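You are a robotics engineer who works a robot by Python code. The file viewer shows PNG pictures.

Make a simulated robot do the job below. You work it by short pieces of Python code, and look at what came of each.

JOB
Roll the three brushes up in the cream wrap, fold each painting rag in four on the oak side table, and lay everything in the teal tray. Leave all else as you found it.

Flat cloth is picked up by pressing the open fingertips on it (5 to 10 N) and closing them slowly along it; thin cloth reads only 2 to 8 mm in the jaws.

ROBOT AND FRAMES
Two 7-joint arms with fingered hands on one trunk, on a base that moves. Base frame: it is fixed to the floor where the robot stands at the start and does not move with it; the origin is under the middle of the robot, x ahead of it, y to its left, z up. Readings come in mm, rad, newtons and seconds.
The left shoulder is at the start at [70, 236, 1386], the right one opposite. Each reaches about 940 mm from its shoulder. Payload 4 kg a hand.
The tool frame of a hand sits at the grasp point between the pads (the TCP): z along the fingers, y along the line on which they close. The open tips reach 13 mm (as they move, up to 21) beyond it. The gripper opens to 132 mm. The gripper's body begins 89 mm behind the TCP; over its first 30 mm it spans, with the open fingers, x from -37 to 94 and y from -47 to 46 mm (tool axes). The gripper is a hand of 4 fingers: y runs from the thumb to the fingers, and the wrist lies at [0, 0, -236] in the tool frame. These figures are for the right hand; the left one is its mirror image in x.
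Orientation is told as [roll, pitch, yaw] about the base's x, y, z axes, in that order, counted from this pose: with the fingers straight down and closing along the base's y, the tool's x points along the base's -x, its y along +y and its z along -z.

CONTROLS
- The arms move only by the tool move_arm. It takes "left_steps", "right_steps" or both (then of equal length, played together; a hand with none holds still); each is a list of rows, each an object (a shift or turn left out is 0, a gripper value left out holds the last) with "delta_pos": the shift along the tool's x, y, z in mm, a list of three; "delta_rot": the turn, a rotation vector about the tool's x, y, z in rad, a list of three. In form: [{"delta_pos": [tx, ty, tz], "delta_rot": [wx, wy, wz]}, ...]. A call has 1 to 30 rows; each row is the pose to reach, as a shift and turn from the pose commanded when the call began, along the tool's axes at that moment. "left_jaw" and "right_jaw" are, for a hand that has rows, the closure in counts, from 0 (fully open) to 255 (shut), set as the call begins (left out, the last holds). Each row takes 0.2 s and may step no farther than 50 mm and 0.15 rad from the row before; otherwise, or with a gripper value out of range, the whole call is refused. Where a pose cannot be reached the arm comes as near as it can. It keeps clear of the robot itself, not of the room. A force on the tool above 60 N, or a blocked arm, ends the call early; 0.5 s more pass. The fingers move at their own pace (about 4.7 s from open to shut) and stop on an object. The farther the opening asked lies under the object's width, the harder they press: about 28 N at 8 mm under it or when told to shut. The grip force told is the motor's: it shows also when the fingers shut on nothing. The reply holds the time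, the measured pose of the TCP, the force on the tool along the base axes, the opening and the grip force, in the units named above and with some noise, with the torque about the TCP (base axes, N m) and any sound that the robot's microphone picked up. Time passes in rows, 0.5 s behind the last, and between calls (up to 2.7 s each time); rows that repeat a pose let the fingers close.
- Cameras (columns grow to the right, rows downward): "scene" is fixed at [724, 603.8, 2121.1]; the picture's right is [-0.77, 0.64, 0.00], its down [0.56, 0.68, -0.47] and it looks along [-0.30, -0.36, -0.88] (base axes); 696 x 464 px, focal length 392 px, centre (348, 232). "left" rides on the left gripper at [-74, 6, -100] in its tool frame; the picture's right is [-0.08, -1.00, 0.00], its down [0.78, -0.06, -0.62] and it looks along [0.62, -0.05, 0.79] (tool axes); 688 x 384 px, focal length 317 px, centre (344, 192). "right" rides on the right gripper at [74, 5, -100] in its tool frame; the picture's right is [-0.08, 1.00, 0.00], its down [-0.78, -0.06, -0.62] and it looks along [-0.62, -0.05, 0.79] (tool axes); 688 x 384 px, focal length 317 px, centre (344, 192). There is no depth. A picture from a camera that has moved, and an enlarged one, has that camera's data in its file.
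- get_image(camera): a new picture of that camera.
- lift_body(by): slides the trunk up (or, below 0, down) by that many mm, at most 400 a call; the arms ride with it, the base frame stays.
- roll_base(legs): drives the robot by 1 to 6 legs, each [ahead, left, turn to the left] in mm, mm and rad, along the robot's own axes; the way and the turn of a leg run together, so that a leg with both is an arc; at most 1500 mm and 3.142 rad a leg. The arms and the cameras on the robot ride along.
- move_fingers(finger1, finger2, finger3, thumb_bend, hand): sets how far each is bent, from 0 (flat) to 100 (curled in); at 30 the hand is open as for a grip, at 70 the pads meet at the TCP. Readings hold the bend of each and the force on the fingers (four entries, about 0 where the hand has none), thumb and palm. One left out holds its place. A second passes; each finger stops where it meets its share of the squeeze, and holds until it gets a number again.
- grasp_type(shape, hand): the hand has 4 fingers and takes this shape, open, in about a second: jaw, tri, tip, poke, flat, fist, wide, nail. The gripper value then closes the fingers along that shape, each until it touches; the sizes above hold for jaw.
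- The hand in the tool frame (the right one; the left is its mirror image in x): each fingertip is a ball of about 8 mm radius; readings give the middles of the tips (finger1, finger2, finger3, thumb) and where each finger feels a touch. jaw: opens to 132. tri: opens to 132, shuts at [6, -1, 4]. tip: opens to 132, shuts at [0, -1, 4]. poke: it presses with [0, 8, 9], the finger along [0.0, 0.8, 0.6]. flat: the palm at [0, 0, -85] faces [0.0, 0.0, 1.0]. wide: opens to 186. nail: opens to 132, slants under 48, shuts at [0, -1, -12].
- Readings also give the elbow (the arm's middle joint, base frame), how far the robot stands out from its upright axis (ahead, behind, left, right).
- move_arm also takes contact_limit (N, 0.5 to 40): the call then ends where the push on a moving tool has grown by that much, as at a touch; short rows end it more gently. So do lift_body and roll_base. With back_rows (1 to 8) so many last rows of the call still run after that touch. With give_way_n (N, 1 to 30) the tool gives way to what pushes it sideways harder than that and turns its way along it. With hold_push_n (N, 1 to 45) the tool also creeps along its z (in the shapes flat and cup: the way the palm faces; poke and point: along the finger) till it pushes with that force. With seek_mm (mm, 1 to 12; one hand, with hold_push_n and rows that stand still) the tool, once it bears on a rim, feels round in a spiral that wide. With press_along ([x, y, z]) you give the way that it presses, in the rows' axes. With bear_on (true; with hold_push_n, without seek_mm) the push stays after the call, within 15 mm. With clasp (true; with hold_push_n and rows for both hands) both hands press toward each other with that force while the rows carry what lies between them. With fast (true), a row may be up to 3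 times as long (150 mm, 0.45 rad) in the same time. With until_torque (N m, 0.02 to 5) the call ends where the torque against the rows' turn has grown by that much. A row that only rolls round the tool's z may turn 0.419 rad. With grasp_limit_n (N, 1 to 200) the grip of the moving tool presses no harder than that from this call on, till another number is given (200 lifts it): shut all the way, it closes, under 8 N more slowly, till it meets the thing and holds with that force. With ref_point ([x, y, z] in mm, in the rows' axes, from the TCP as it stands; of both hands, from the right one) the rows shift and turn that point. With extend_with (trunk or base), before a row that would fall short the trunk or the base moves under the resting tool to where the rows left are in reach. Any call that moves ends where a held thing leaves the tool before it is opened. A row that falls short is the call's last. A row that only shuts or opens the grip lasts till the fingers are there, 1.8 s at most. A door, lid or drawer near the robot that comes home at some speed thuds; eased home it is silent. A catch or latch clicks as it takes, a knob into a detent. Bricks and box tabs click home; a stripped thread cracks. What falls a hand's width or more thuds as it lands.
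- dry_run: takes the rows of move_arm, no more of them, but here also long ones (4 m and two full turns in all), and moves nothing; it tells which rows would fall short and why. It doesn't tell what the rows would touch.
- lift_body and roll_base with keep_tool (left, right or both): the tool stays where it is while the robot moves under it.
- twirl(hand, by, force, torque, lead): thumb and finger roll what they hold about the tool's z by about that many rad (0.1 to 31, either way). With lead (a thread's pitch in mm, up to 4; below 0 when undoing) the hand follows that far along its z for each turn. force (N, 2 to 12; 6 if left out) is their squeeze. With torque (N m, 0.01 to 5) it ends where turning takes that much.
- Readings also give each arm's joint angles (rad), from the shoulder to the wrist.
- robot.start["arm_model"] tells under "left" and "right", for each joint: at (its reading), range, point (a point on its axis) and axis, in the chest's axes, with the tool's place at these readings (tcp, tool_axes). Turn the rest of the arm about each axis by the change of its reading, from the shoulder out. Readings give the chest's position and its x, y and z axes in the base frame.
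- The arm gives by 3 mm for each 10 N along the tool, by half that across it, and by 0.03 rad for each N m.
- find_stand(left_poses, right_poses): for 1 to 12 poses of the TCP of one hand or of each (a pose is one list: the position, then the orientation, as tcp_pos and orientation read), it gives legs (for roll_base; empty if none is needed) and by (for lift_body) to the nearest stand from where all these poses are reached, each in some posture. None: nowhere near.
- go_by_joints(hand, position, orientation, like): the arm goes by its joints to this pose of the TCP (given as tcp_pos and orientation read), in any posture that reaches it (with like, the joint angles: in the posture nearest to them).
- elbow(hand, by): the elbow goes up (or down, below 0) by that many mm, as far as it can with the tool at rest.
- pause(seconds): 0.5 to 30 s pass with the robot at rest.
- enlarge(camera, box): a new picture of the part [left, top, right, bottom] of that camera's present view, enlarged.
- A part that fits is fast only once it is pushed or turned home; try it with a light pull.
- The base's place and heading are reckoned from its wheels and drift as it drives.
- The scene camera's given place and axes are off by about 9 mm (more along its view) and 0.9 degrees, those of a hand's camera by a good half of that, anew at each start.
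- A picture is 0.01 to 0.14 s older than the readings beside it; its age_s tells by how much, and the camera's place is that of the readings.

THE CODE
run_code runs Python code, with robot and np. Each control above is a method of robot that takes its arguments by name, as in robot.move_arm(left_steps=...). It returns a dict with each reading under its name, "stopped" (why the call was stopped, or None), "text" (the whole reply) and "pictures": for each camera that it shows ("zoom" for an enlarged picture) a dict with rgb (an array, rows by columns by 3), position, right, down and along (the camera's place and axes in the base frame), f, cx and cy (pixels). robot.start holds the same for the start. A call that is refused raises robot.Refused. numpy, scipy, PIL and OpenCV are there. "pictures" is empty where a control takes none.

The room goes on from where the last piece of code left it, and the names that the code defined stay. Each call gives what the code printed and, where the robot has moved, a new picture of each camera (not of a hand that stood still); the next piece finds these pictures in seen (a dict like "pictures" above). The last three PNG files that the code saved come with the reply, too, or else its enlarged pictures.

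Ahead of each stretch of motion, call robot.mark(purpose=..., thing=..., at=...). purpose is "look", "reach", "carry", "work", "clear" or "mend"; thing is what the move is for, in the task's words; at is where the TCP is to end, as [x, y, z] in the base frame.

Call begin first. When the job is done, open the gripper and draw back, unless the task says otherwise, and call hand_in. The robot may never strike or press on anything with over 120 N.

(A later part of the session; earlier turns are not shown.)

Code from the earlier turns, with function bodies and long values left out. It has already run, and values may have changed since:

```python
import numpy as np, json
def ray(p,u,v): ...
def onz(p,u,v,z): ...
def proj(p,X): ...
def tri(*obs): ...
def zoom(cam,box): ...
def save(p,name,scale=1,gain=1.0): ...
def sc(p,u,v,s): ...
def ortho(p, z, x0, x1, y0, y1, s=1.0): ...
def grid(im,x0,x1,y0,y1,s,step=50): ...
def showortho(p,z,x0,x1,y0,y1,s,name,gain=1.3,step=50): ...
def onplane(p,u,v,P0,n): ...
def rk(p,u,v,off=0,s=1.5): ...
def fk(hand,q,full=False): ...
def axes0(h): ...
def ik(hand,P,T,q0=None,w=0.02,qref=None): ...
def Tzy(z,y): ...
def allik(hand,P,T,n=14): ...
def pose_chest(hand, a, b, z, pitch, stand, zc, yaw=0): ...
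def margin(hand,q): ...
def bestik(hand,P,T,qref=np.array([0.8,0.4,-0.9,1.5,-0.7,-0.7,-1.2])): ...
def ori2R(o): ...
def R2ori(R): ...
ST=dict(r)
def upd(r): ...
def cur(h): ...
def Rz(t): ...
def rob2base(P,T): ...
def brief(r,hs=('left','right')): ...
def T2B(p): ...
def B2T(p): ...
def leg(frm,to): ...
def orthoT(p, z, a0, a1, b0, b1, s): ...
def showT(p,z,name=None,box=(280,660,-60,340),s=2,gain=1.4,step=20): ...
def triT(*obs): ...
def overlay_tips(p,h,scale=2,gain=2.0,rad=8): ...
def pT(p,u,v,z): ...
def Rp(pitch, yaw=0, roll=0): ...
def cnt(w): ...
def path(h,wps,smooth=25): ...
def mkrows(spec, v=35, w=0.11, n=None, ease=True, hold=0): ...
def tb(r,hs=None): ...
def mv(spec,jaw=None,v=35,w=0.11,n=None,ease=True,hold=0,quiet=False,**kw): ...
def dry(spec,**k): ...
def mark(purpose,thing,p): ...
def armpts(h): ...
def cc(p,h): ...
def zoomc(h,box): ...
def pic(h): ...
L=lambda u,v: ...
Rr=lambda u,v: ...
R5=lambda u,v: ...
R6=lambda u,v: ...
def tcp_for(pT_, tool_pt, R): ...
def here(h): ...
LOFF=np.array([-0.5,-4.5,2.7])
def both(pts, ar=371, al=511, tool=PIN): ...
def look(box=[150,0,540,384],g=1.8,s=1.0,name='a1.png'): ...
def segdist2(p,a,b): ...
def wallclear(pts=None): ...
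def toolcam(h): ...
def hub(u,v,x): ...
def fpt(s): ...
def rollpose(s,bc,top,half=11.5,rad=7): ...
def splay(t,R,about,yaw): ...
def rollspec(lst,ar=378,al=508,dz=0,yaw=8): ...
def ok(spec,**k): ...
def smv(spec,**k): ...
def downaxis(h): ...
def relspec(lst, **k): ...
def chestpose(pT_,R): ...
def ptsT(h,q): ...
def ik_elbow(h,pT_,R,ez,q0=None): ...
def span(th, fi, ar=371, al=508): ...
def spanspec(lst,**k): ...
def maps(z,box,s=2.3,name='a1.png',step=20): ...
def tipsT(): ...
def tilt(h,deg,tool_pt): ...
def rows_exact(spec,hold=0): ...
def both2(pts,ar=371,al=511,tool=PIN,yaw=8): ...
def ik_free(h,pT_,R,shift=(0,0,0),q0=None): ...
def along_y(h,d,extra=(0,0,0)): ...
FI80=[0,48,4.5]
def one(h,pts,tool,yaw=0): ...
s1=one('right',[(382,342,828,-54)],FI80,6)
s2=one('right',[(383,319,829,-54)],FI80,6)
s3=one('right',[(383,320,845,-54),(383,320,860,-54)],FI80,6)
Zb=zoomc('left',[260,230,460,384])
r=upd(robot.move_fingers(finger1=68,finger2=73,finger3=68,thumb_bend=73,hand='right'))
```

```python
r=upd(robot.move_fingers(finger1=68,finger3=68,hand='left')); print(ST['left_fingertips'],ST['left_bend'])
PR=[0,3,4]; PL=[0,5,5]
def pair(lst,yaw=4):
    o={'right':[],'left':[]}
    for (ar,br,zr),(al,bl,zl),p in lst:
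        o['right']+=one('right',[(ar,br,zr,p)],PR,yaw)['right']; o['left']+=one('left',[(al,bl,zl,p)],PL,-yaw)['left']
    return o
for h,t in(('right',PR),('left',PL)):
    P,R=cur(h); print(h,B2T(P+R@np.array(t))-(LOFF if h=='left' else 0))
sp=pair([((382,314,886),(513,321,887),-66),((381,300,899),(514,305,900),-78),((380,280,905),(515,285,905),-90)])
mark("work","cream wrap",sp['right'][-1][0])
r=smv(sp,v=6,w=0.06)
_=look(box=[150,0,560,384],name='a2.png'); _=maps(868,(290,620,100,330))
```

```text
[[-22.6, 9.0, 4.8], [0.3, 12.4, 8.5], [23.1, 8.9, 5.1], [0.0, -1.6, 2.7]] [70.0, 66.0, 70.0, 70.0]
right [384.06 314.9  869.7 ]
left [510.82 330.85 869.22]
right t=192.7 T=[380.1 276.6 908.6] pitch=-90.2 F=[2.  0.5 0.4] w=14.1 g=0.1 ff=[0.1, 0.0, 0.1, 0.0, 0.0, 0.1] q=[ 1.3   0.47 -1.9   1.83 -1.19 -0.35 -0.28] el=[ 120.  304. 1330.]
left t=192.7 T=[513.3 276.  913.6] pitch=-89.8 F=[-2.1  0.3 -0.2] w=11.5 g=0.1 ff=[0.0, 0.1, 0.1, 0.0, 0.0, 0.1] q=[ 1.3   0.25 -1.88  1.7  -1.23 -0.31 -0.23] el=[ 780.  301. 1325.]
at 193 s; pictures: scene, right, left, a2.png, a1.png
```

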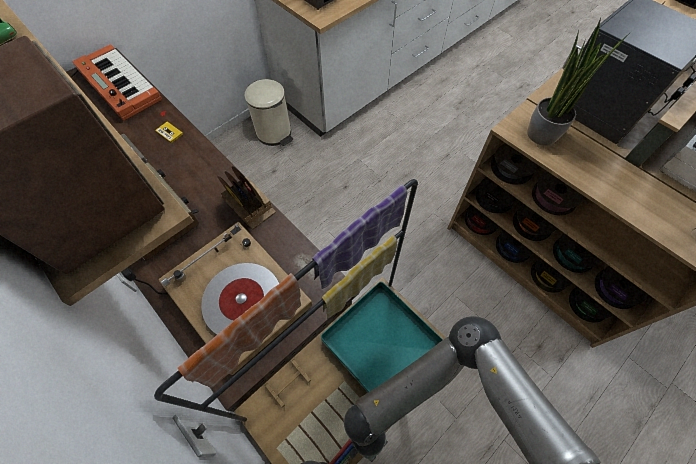

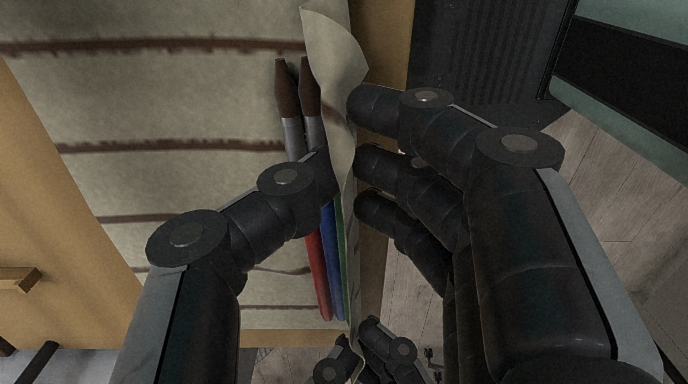

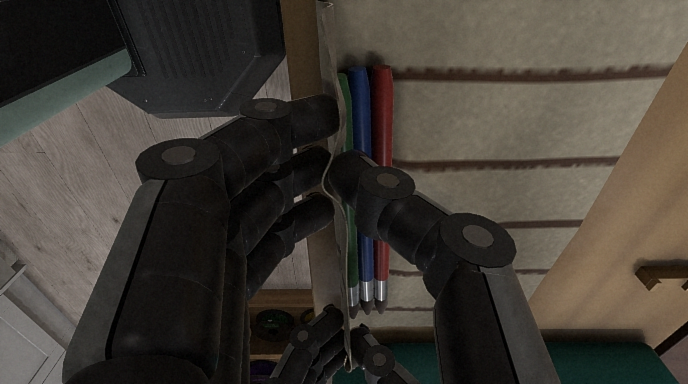

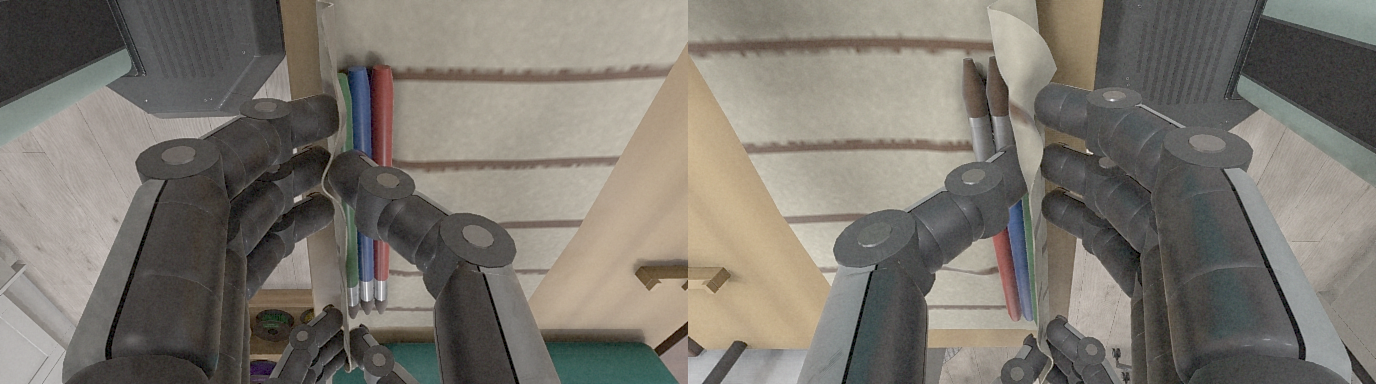

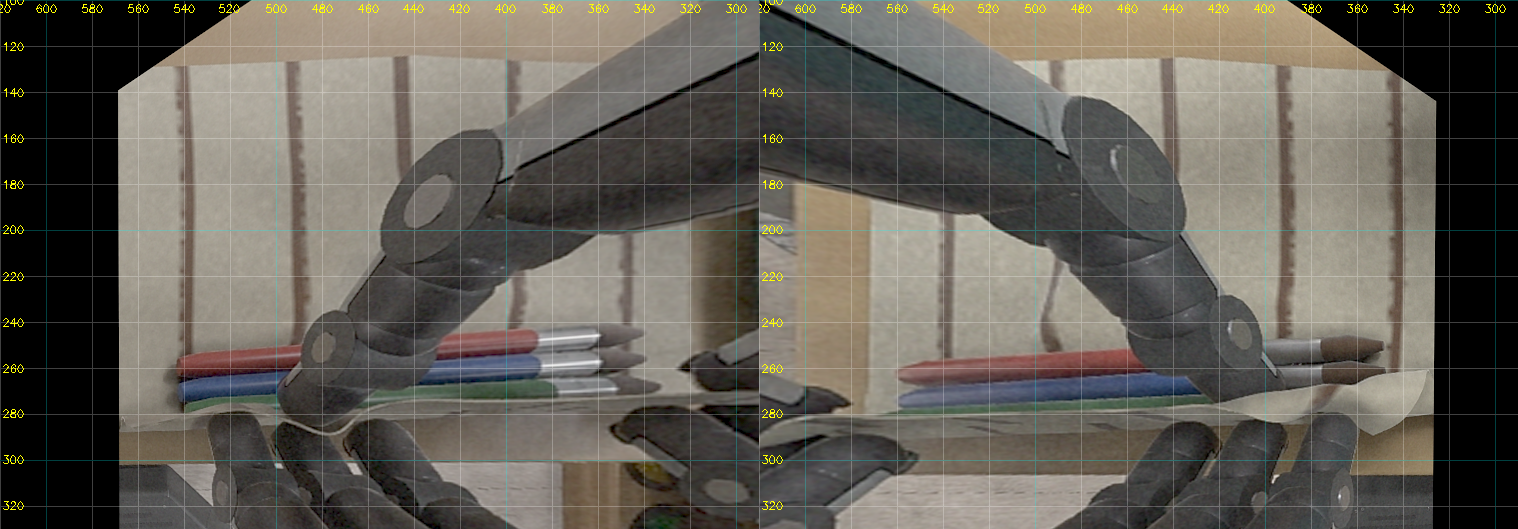

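```python
sp=pair([((381,264,898),(514.5,268,898),-98),((381,250,888),(514.5,253,888),-104)])
r=smv(sp,v=5,w=0.06); print(wallclear())
for h in('left','right'): r=upd(robot.move_fingers(thumb_bend=58,finger2=68,hand=h))
tipsT()
_=look(box=[150,0,560,384],name='a2.png')
```

```text
right t=195.3 T=[381.5 246.3 891.3] pitch=-104.0 F=[ 0.9 -0.1  0.5] w=14.1 g=0.1 ff=[0.1, 0.0, 0.0, 0.0, 0.0, 0.0] q=[ 1.31  0.35 -1.91  1.44 -1.23  0.02 -0.5 ] el=[ 162.  291. 1327.]
left t=195.3 T=[513.5 242.  894.4] pitch=-103.9 F=[-1.3  0.3  0.4] w=11.5 g=0.0 ff=[0.0, 0.0, 0.0, 0.0, 0.0, 0.1] q=[ 1.32  0.1  -1.95  1.27 -1.23  0.09 -0.48] el=[ 730.  294. 1329.]
27.3
left [array([537.1, 252.6, 892.2]), array([515. , 253.9, 890.8]), array([491.7, 256.5, 893. ]), array([512.6, 213. , 884.3])] tq [-0.11  0.01  0.  ]
right [array([358.1, 257.8, 888.4]), array([381. , 257.7, 888.7]), array([404.1, 258.5, 889.7]), array([383.1, 225.9, 882.6])] tq [ 0.03 -0.01  0.  ]
at 199 s; pictures: scene, right, left, a2.png
```

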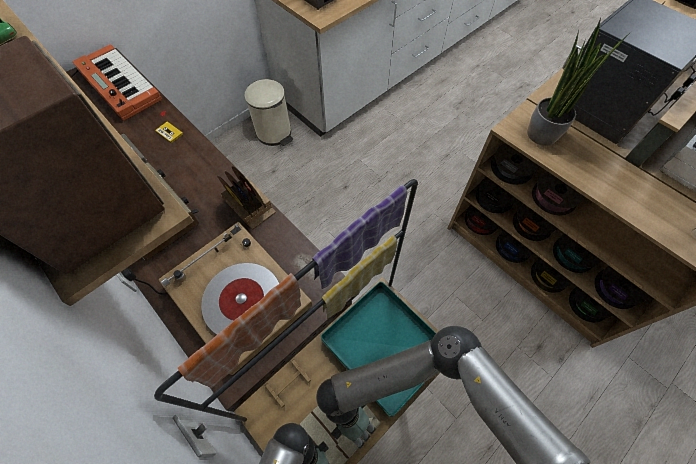

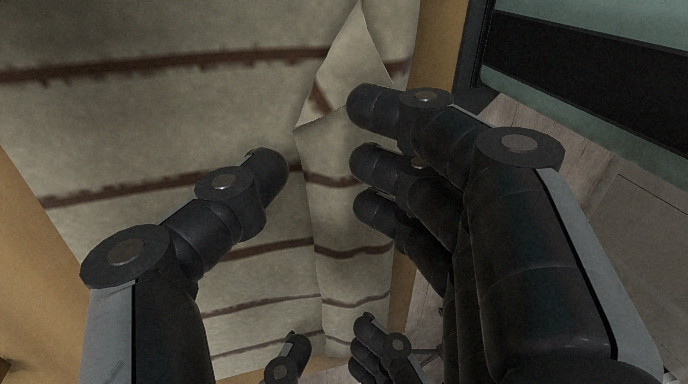

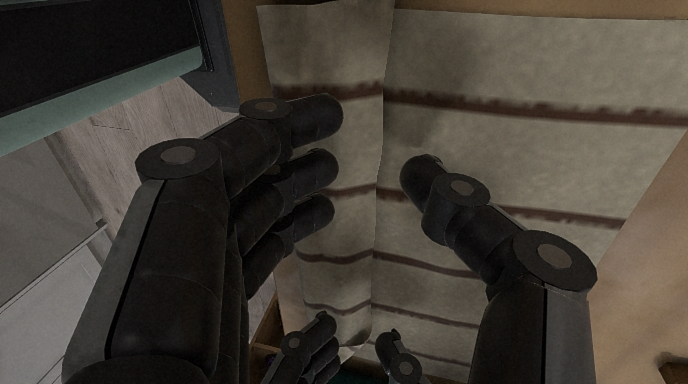

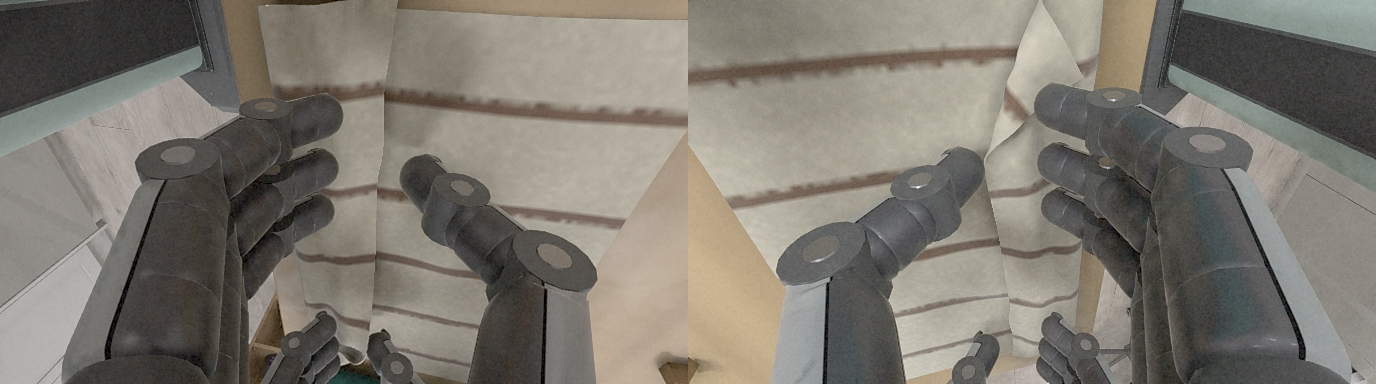

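```python
_=maps(872,(290,620,100,330))
save(zoom('right',[260,0,460,200]),'a2.png',1.5,1.7)
save(zoom('scene',[250,360,410,464]),'a3.png',1.5,1.6)
```

```text
at 199 s; pictures: a1.png, a2.png, a3.png
```

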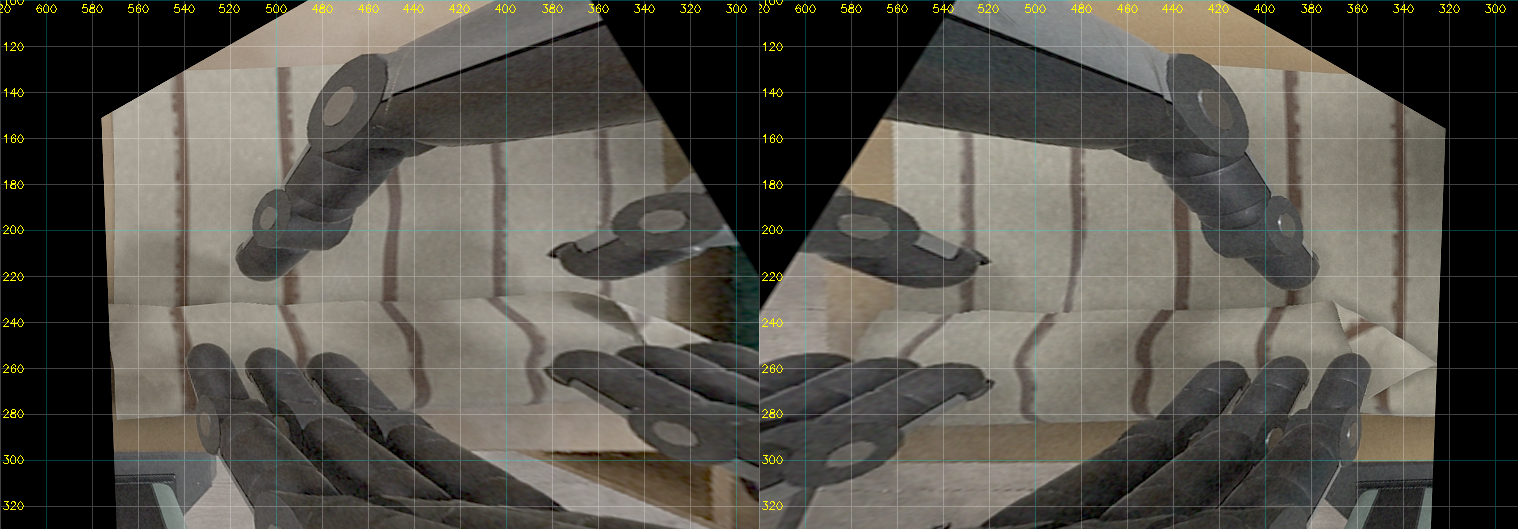

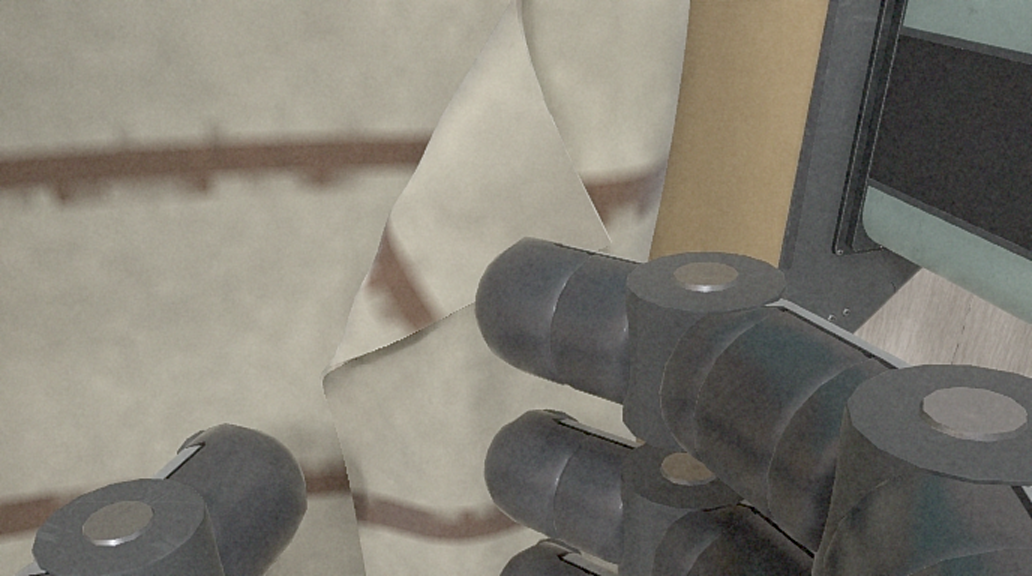

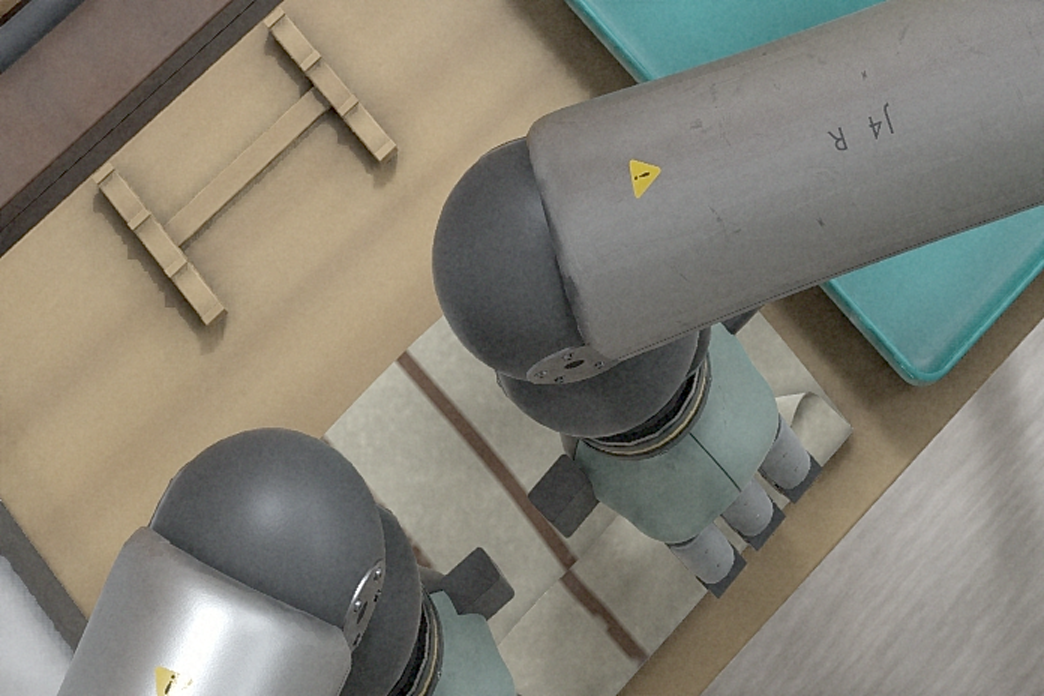

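```python
print(pT(pic('right'),60,78,863),[pT(pic('left'),u,v,864) for u,v in[(620,222)]])
for al in (512,500,490):
    for ez in (1330,1370):
        q,e=ik_elbow('left',[al,138,877],Rp(-90),ez); p=ptsT('left',q); print(al,ez,round(e,1),q,p[0],p[1],wallclear(p))
for ar,al in ((372,502),(368,496),(372,496)):
    print(ar,al,ok(both([(245,905,-95),(142,900,-90),(142,870,-90)],ar,al),v=20))
```

```text
[345.7 155.  863. ] [array([492.2, 124.6, 864. ])]
512 1330 0.0 [ 1.33  0.04 -2.01  1.04 -1.06  0.   -0.54] [ 706.  291. 1328.] [ 512.  138. 1192.] 7.0
512 1370 0.0 [ 1.47 -0.04 -2.33  1.12 -0.83  0.21 -0.31] [ 683.  283. 1368.] [ 507.  153. 1190.] 19.2
500 1330 0.0 [ 1.33  0.   -2.02  1.01 -1.06  0.02 -0.53] [ 693.  292. 1328.] [ 499.  139. 1192.] 15.8
500 1370 0.0 [ 1.47 -0.08 -2.35  1.1  -0.82  0.23 -0.29] [ 671.  284. 1368.] [ 495.  155. 1190.] 27.6
490 1330 0.0 [ 1.33 -0.03 -2.03  0.99 -1.06  0.04 -0.52] [ 683.  292. 1328.] [ 489.  140. 1192.] 22.5
490 1370 0.0 [ 1.47 -0.11 -2.36  1.07 -0.81  0.25 -0.27] [ 660.  286. 1368.] [ 485.  157. 1189.] 35.4
372 502 True
368 496 True
372 496 True
at 199 s; pictures: scene
```

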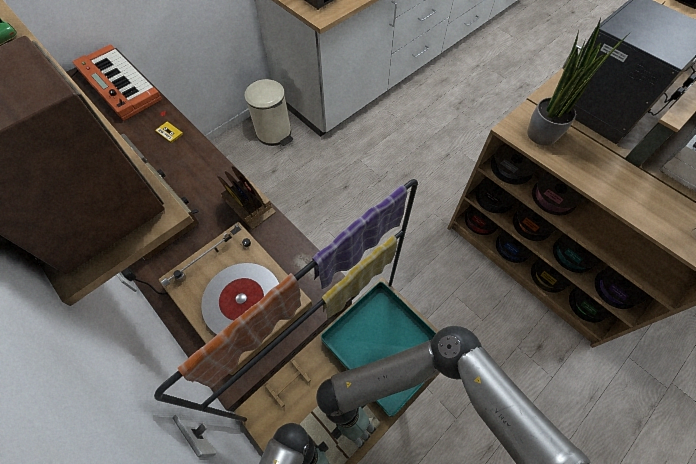

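```python
mark("reach","cream wrap",[380,146,876])
r=smv({h:[(here(h)[0]+[0,-2,16],None)] for h in('left','right')},v=8,quiet=True)
r=smv(both([(200,905,-93),(150,897,-90),(146,884,-90)],380,503),jaw={'left':20,'right':20},v=16,w=0.08)
print(wallclear()); tipsT()
_=maps(864,(290,620,80,300))
```

```text
right t=202.2 T=[379.6 146.1 888.1] pitch=-90.2 F=[-0.3  0.2  0.6] w=20.7 g=0.1 ff=[0.0, 0.1, 0.1, 0.1, 0.0, 0.0] q=[ 1.36  0.31 -1.97  1.31 -1.07 -0.09 -0.52] el=[ 175.  285. 1342.]
left t=202.2 T=[502.4 140.9 891.6] pitch=-90.2 F=[0.  0.3 0.1] w=21.5 g=0.1 ff=[0.0, 0.0, 0.1, 0.0, 0.0, 0.0] q=[ 1.36  0.03 -2.    1.09 -1.09  0.   -0.49] el=[ 706.  290. 1339.]
13.5
left [array([525.6, 159.1, 886.8]), array([503.4, 158.7, 886.7]), array([479.6, 158.4, 886.6]), array([502.1, 120.7, 888.8])] tq [-0.06  0.01  0.  ]
right [array([356.9, 164.3, 882.3]), array([379.8, 164.2, 882.3]), array([402.9, 163.9, 882.9]), array([379.6, 126.1, 884.8])] tq [-0.03 -0.05  0.  ]
at 202 s; pictures: scene, right, left, a1.png
```

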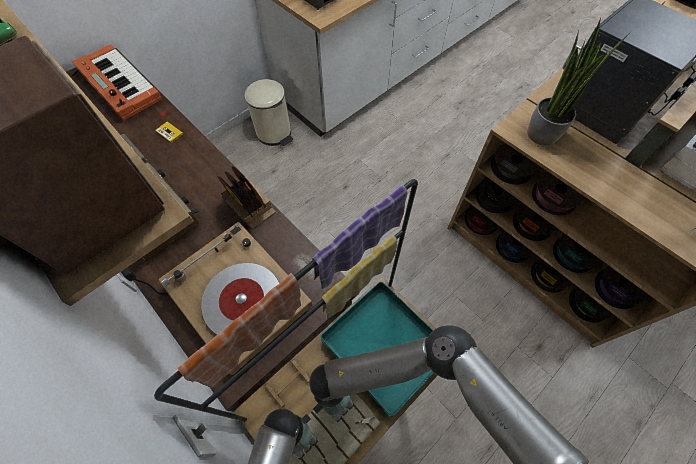

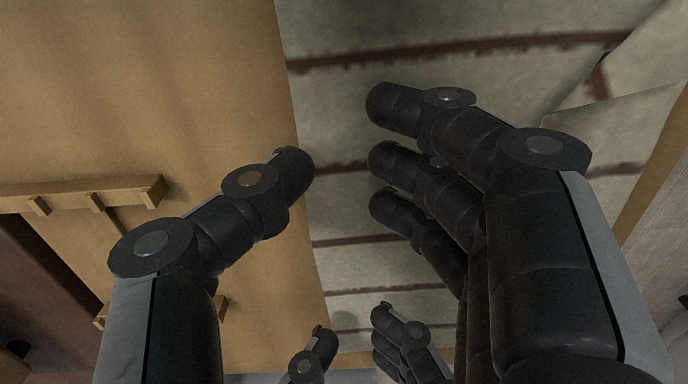

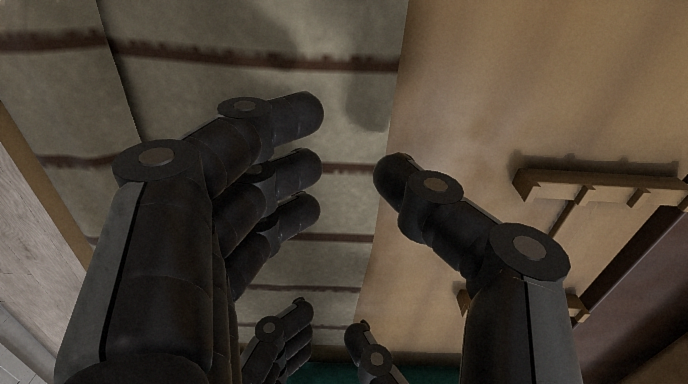

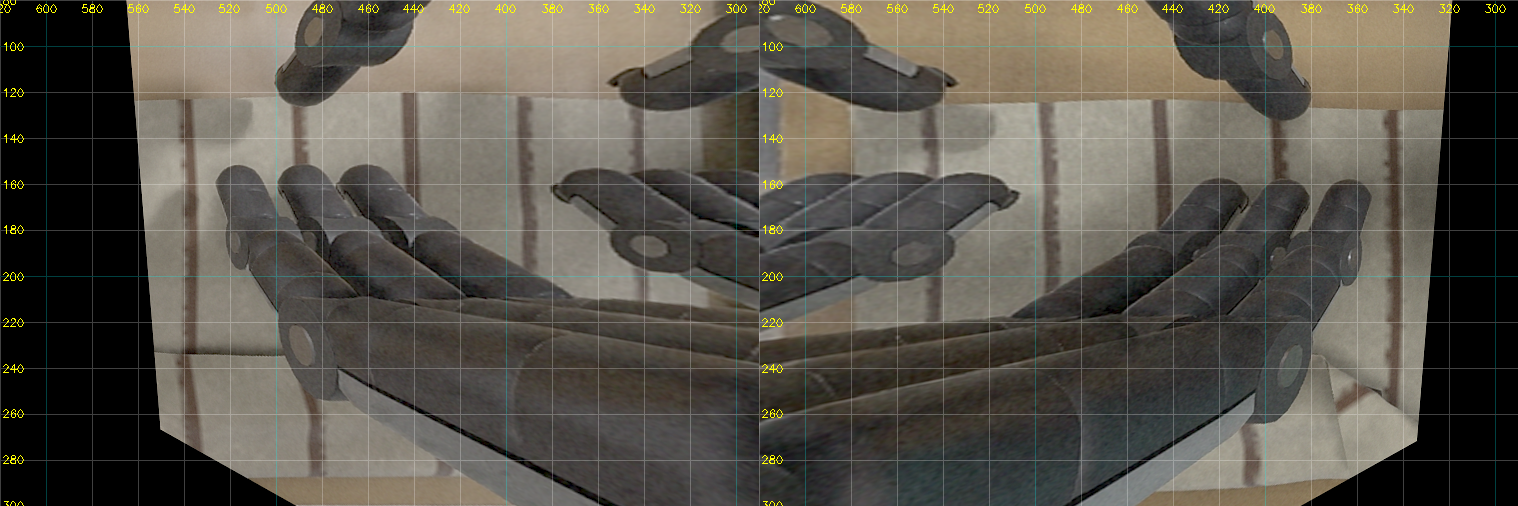

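```python
r=smv({'right':[([380,149.3,875],Rp(-90.5))],'left':[([502.5,144.3,877.5],Rp(-90.5))]},v=4,contact_limit=3)
r=mv({'right':[here('right')],'left':[here('left')]},hold=3,hold_push_n=7,quiet=True); tipsT()
mark("work","cream wrap",here('right')[0])
r=mv({'right':[here('right')],'left':[here('left')]},jaw={'left':4,'right':4},hold=4,hold_push_n=7,grasp_limit_n=7.5)
print(ST['left_fingertips'],ST['right_fingertips'])
_=look(box=[150,0,560,384],name='a2.png')
```

```text
right t=203.9 T=[380.3 149.5 875.6] pitch=-90.2 F=[-0.4  0.1  0.4] w=20.7 g=0.0 ff=[0.0, 0.0, 0.1, 0.0, 0.0, 0.0] q=[ 1.34  0.3  -1.98  1.29 -1.05 -0.09 -0.53] el=[ 178.  286. 1334.]
left t=203.9 T=[502.7 144.4 876.7] pitch=-90.2 F=[-0.1  0.   0. ] w=21.5 g=0.0 ff=[0.1, 0.0, 0.0, 0.0, 0.1, 0.0] q=[ 1.33  0.02 -2.01  1.06 -1.07 -0.01 -0.51] el=[ 702.  294. 1329.]
left [array([525.7, 162.4, 870.5]), array([503.5, 162. , 870.4]), array([479.7, 161.6, 870.4]), array([502.6, 125.6, 871.4])] tq [-0.07  0.03  0.01]
right [array([356.5, 166.8, 869.4]), array([380.1, 167.7, 870. ]), array([403.5, 167.1, 868.7]), array([380.4, 130.8, 870.6])] tq [-0.05 -0.06  0.  ]
right t=207.3 T=[380.3 149.8 872.9] pitch=-90.2 F=[-1.   0.3  7.8] w=4.1 g=1.5 ff=[0.0, 0.1, 0.1, 0.1, 0.1, 0.0] q=[ 1.33  0.29 -1.98  1.28 -1.05 -0.09 -0.54] el=[ 179.  287. 1332.]
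left t=207.3 T=[502.2 144.2 874.9] pitch=-90.2 F=[0.9 0.9 8. ] w=2.2 g=1.2 ff=[0.0, 0.0, 0.0, 0.1, 0.4, 0.0] q=[ 1.32  0.02 -2.01  1.04 -1.07 -0.   -0.51] el=[ 701.  295. 1327.]
[[-23.7, 7.6, 5.9], [-0.4, 9.7, 5.8], [23.7, 8.3, 5.5], [0.1, -8.6, 3.0]] [[22.5, 8.6, 4.8], [0.4, 8.2, 4.5], [-23.0, 7.1, 3.6], [0.2, -7.7, 2.4]]
at 207 s; pictures: scene, right, left, a2.png
```

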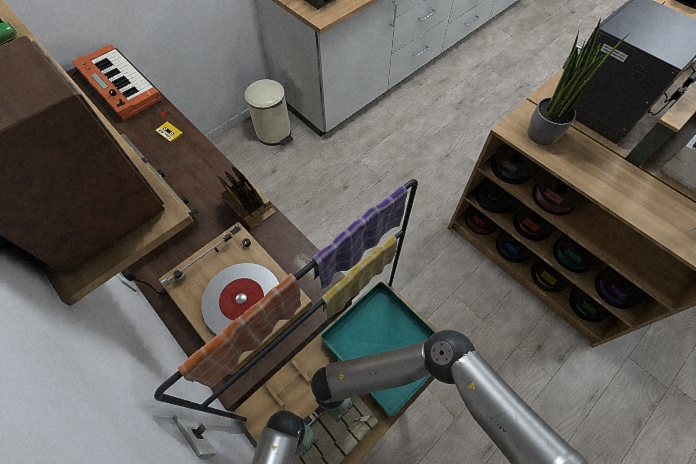

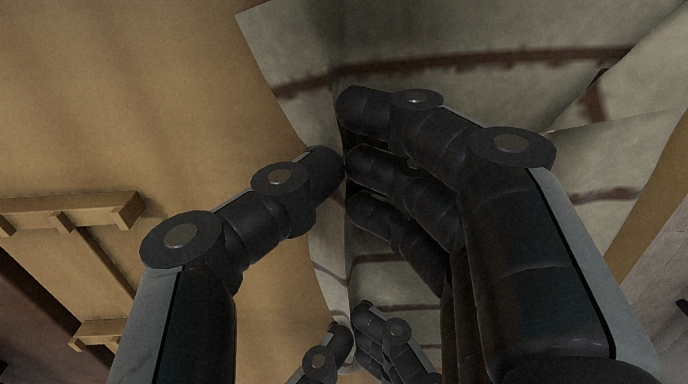

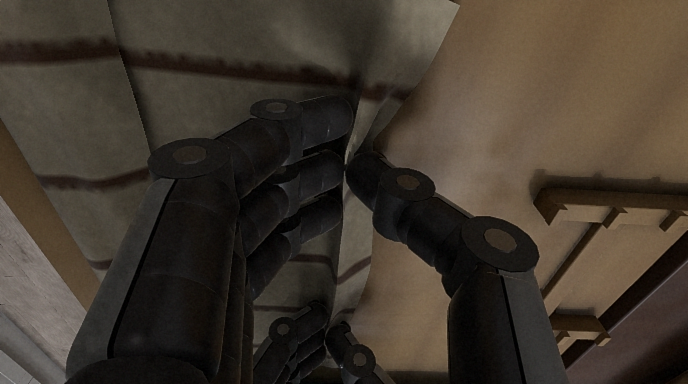

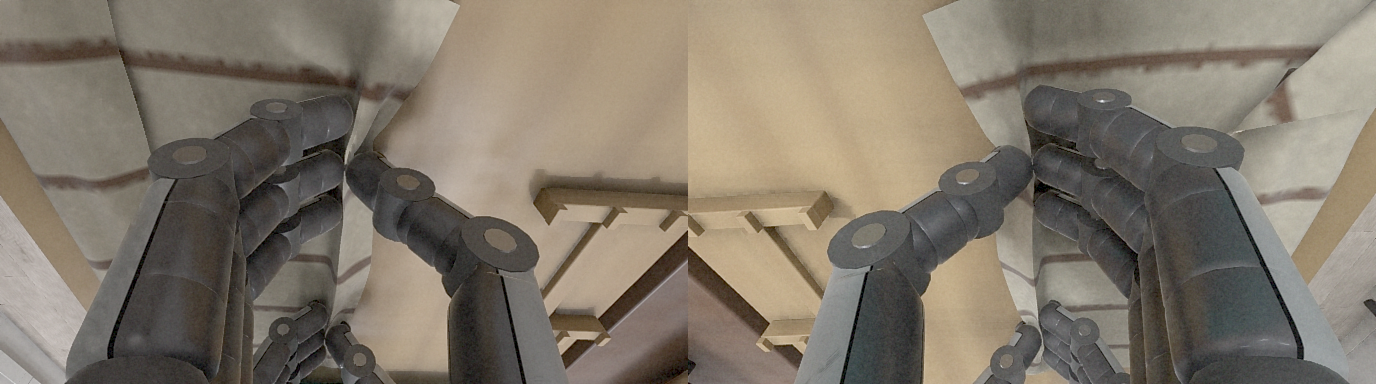

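```python
_=look(box=[280,90,420,230],name='a2.png',g=2.3)
_=look(box=[280,270,420,384],name='a1.png',g=2.3)
```

```text
at 207 s; pictures: a2.png, a1.png
```

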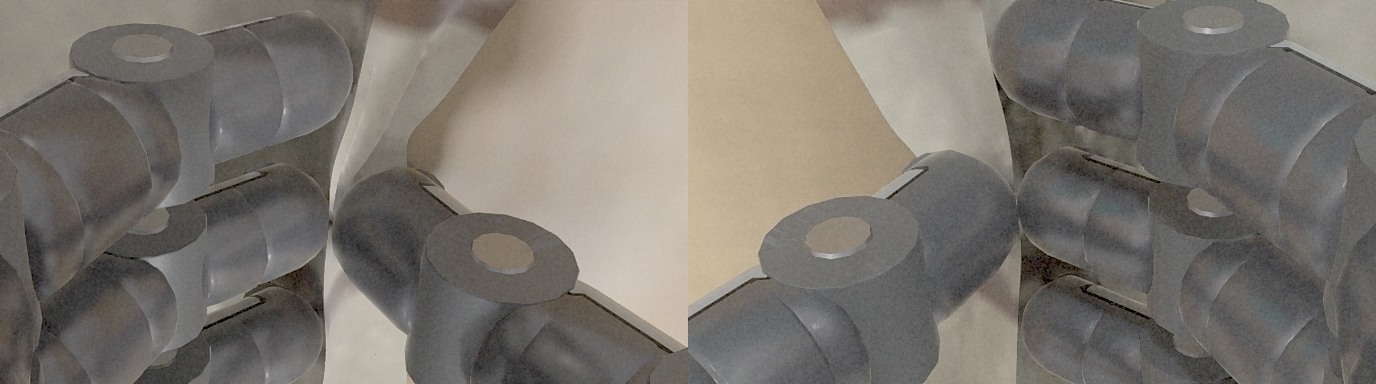

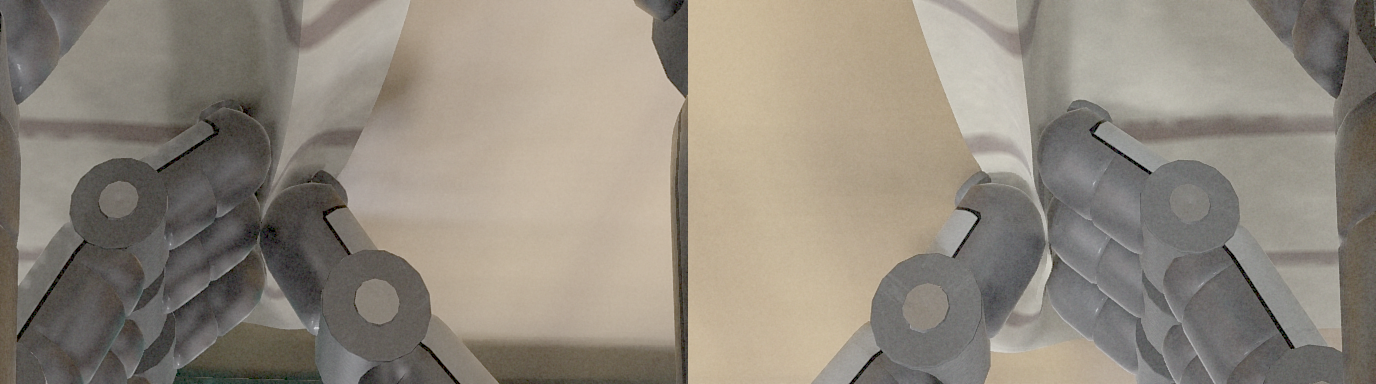

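```python
for h in('left','right'): r=upd(robot.move_fingers(finger2=74,thumb_bend=74,hand=h))
print(ST['left_fingertips'],ST['right_fingertips'])
r=smv({h:[(here(h)[0]+[0,3,16],None)] for h in('left','right')},v=5)
_=look(box=[150,0,560,384],name='a2.png')
```

```text
[[-23.7, 7.6, 5.9], [-0.4, 9.7, 5.8], [22.7, 6.9, 3.8], [-0.6, -8.1, 2.3]] [[22.5, 8.6, 4.8], [-0.3, 8.6, 5.2], [-23.1, 8.6, 3.5], [0.1, -6.9, 1.8]]
left t=210.3 T=[502.7 147.5 887. ] pitch=-90.2 F=[-0.3 -0.1 -0.1] w=13.3 g=0.1 ff=[0.1, 0.1, 0.0, 0.0, 0.0, 0.0] q=[ 1.35  0.04 -1.99  1.11 -1.09 -0.02 -0.48] el=[ 709.  291. 1335.]
right t=210.3 T=[379.8 151.8 885.6] pitch=-90.2 F=[ 0.5 -0.3  0.2] w=12.9 g=0.0 ff=[0.0, 0.0, 0.0, 0.1, 0.1, 0.1] q=[ 1.35  0.32 -1.97  1.33 -1.07 -0.1  -0.52] el=[ 172.  286. 1340.]
at 210 s; pictures: scene, right, left, a2.png
```

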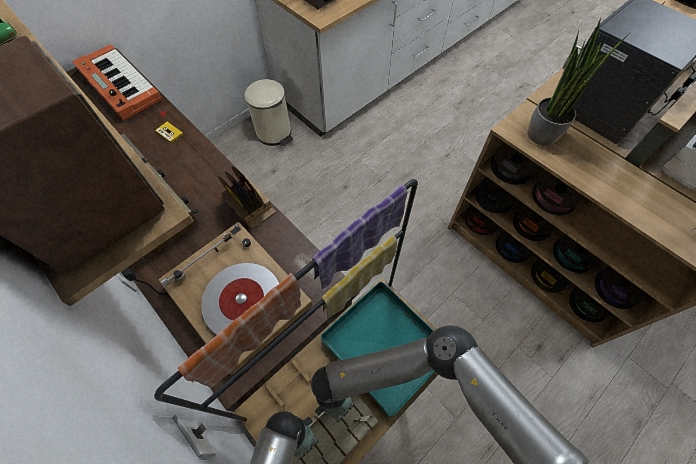

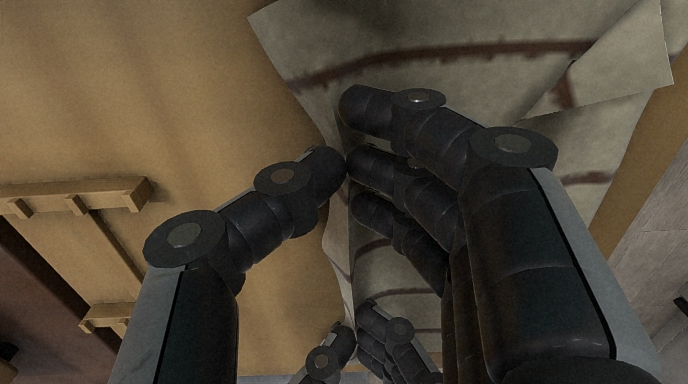

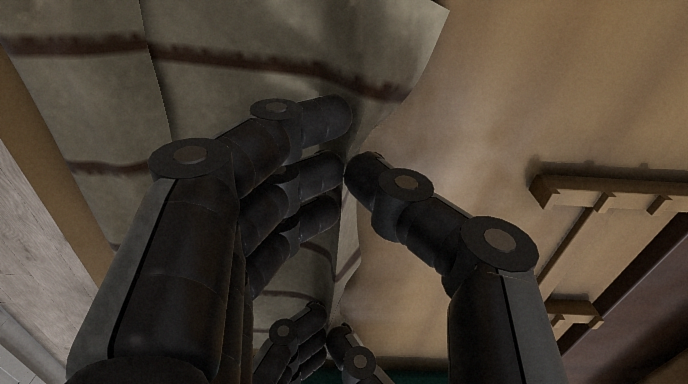

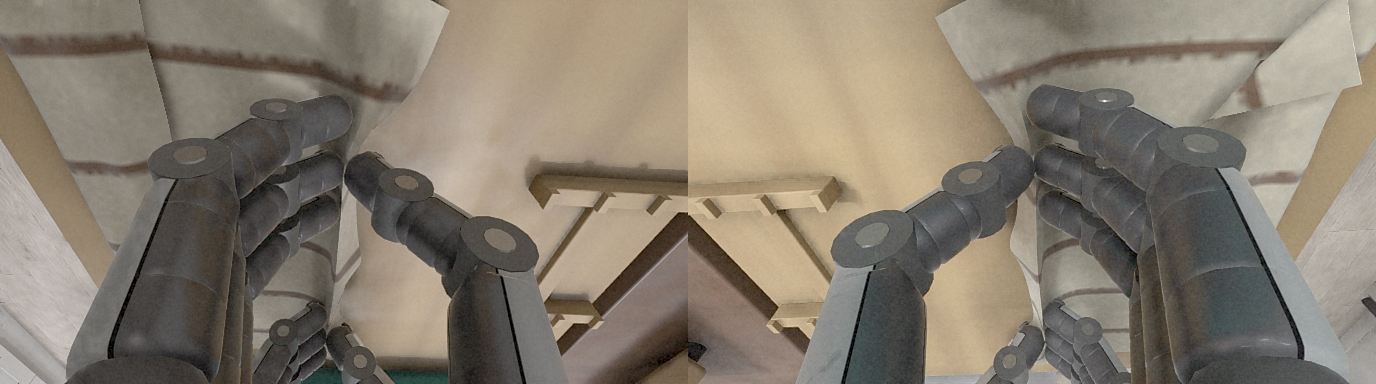

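```python
_=look(box=[280,90,420,230],name='a2.png',g=2.3)
_=look(box=[280,250,420,384],name='a1.png',g=2.3)
print(ST['left_fingertips'],ST['left_bend'],ST['right_fingertips'],ST['right_bend'])
```

```text
[[-23.7, 7.6, 5.9], [-0.4, 9.7, 5.8], [23.2, 8.4, 4.5], [-0.6, -8.1, 2.3]] [70.0, 70.0, 69.0, 70.0] [[23.2, 9.3, 5.0], [0.6, 10.7, 5.0], [-23.1, 10.5, 5.4], [0.1, -6.9, 1.8]] [70.0, 69.0, 69.0, 71.0]
at 210 s; pictures: a2.png, a1.png
```

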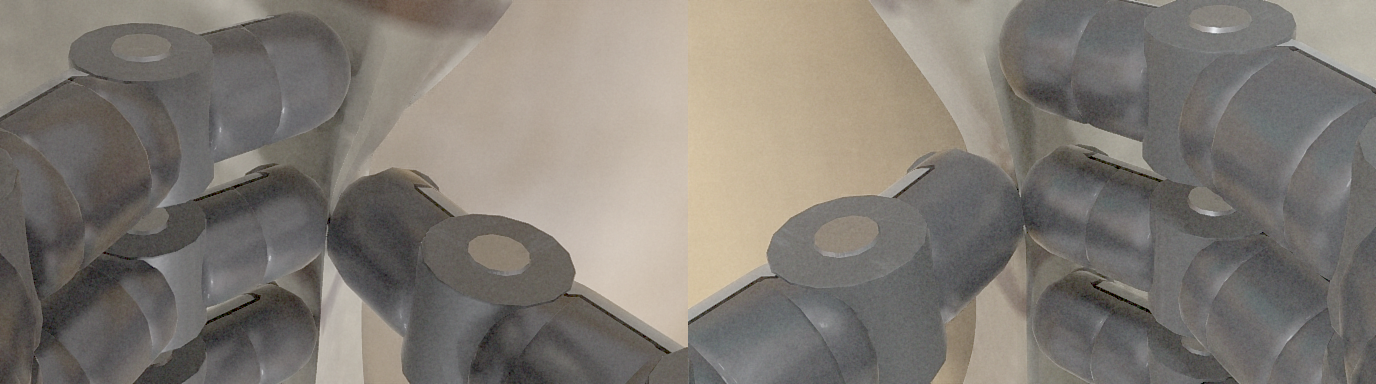

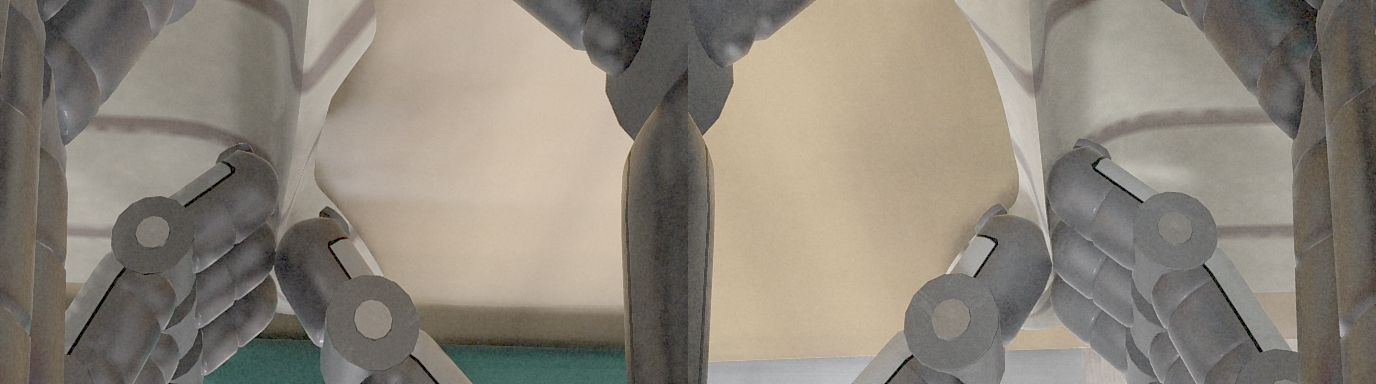

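```python
PN=[0,1,4]
mark("work","cream wrap",[380,300,885])
sp=both2([(166,905,-88),(192,927,-84),(228,938,-78),(258,932,-72)],380,503,tool=PN,yaw=0)
r=smv(sp,v=10,w=0.06)
_=look(box=[100,0,600,384],name='a2.png')
```

```text
right t=213.7 T=[380.2 258.1 936.5] pitch=-72.3 F=[0.4 0.1 0.5] w=12.9 g=0.1 ff=[0.0, 0.0, 0.0, 0.1, 0.0, 0.1] q=[ 1.39  0.46 -2.02  2.03 -1.15 -0.69 -0.02] el=[ 122.  297. 1353.]
left t=213.7 T=[503.5 253.6 939.7] pitch=-72.3 F=[-0.4  0.  -0.4] w=13.3 g=0.1 ff=[0.1, 0.0, 0.0, 0.0, 0.0, 0.1] q=[ 1.4   0.19 -2.    1.87 -1.19 -0.61  0.06] el=[ 760.  290. 1353.]
at 214 s; pictures: scene, right, left, a2.png
```

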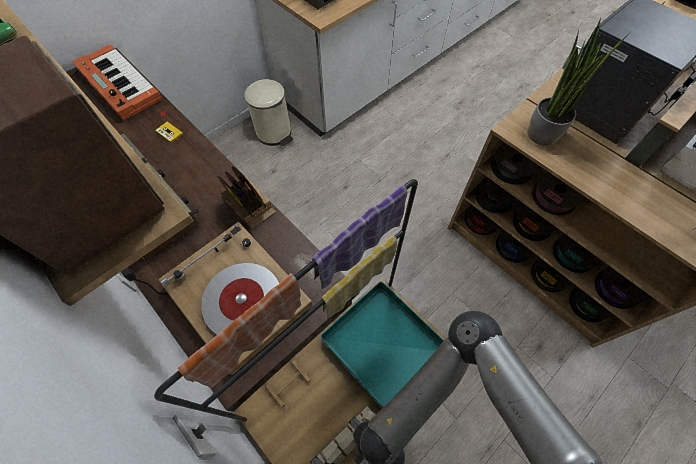

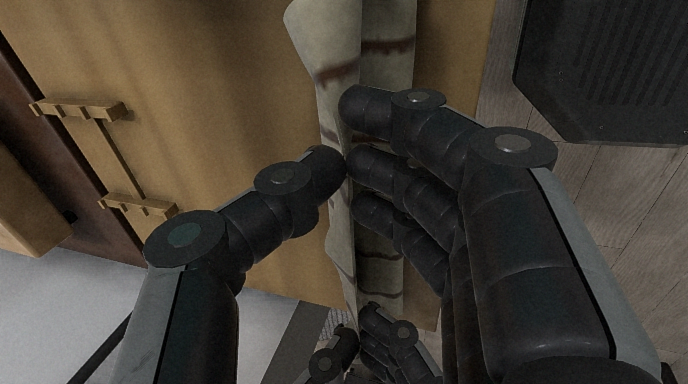

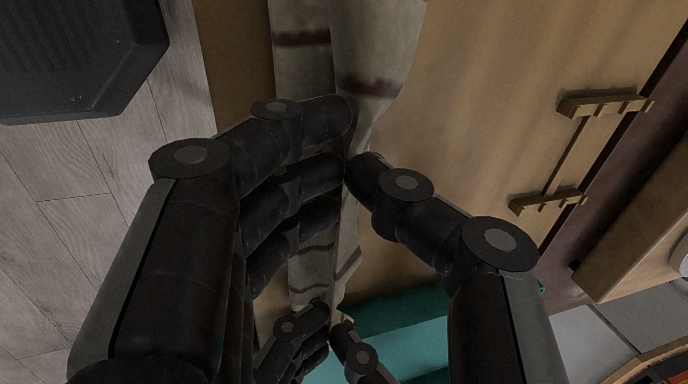

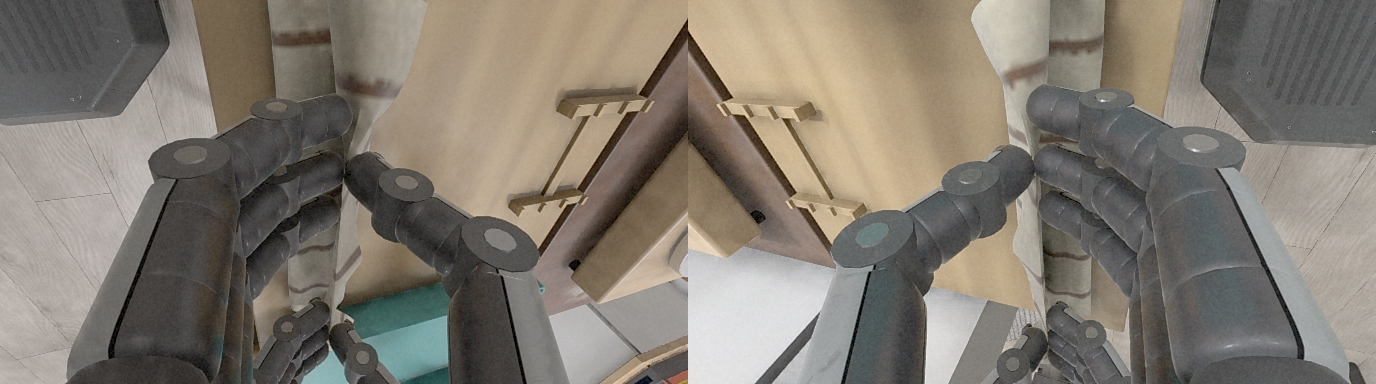

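```python
sp=both2([(285,918,-66),(305,898,-61),(316,878,-58)],379,504,tool=PN,yaw=4)
r=smv(sp,v=8,w=0.05)
_=look(box=[100,0,600,384],name='a2.png'); _=maps(874,(290,620,180,360))
```

```text
right t=216.8 T=[378.9 317.  882.1] pitch=-58.0 F=[0.5 0.2 0.5] w=12.9 g=0.0 ff=[0.0, 0.1, 0.0, 0.0, 0.0, 0.0] q=[ 1.2   0.39 -2.24  2.07 -0.94 -1.24 -0.05] el=[ 143.  312. 1288.]
left t=216.8 T=[503.  313.1 884.5] pitch=-58.1 F=[-1.  -0.9  0. ] w=13.3 g=0.1 ff=[0.0, 0.0, 0.0, 0.1, 0.0, 0.0] q=[ 1.22  0.06 -2.2   1.91 -1.22 -1.09  0.28] el=[ 719.  308. 1287.]
at 217 s; pictures: scene, right, left, a2.png, a1.png
```

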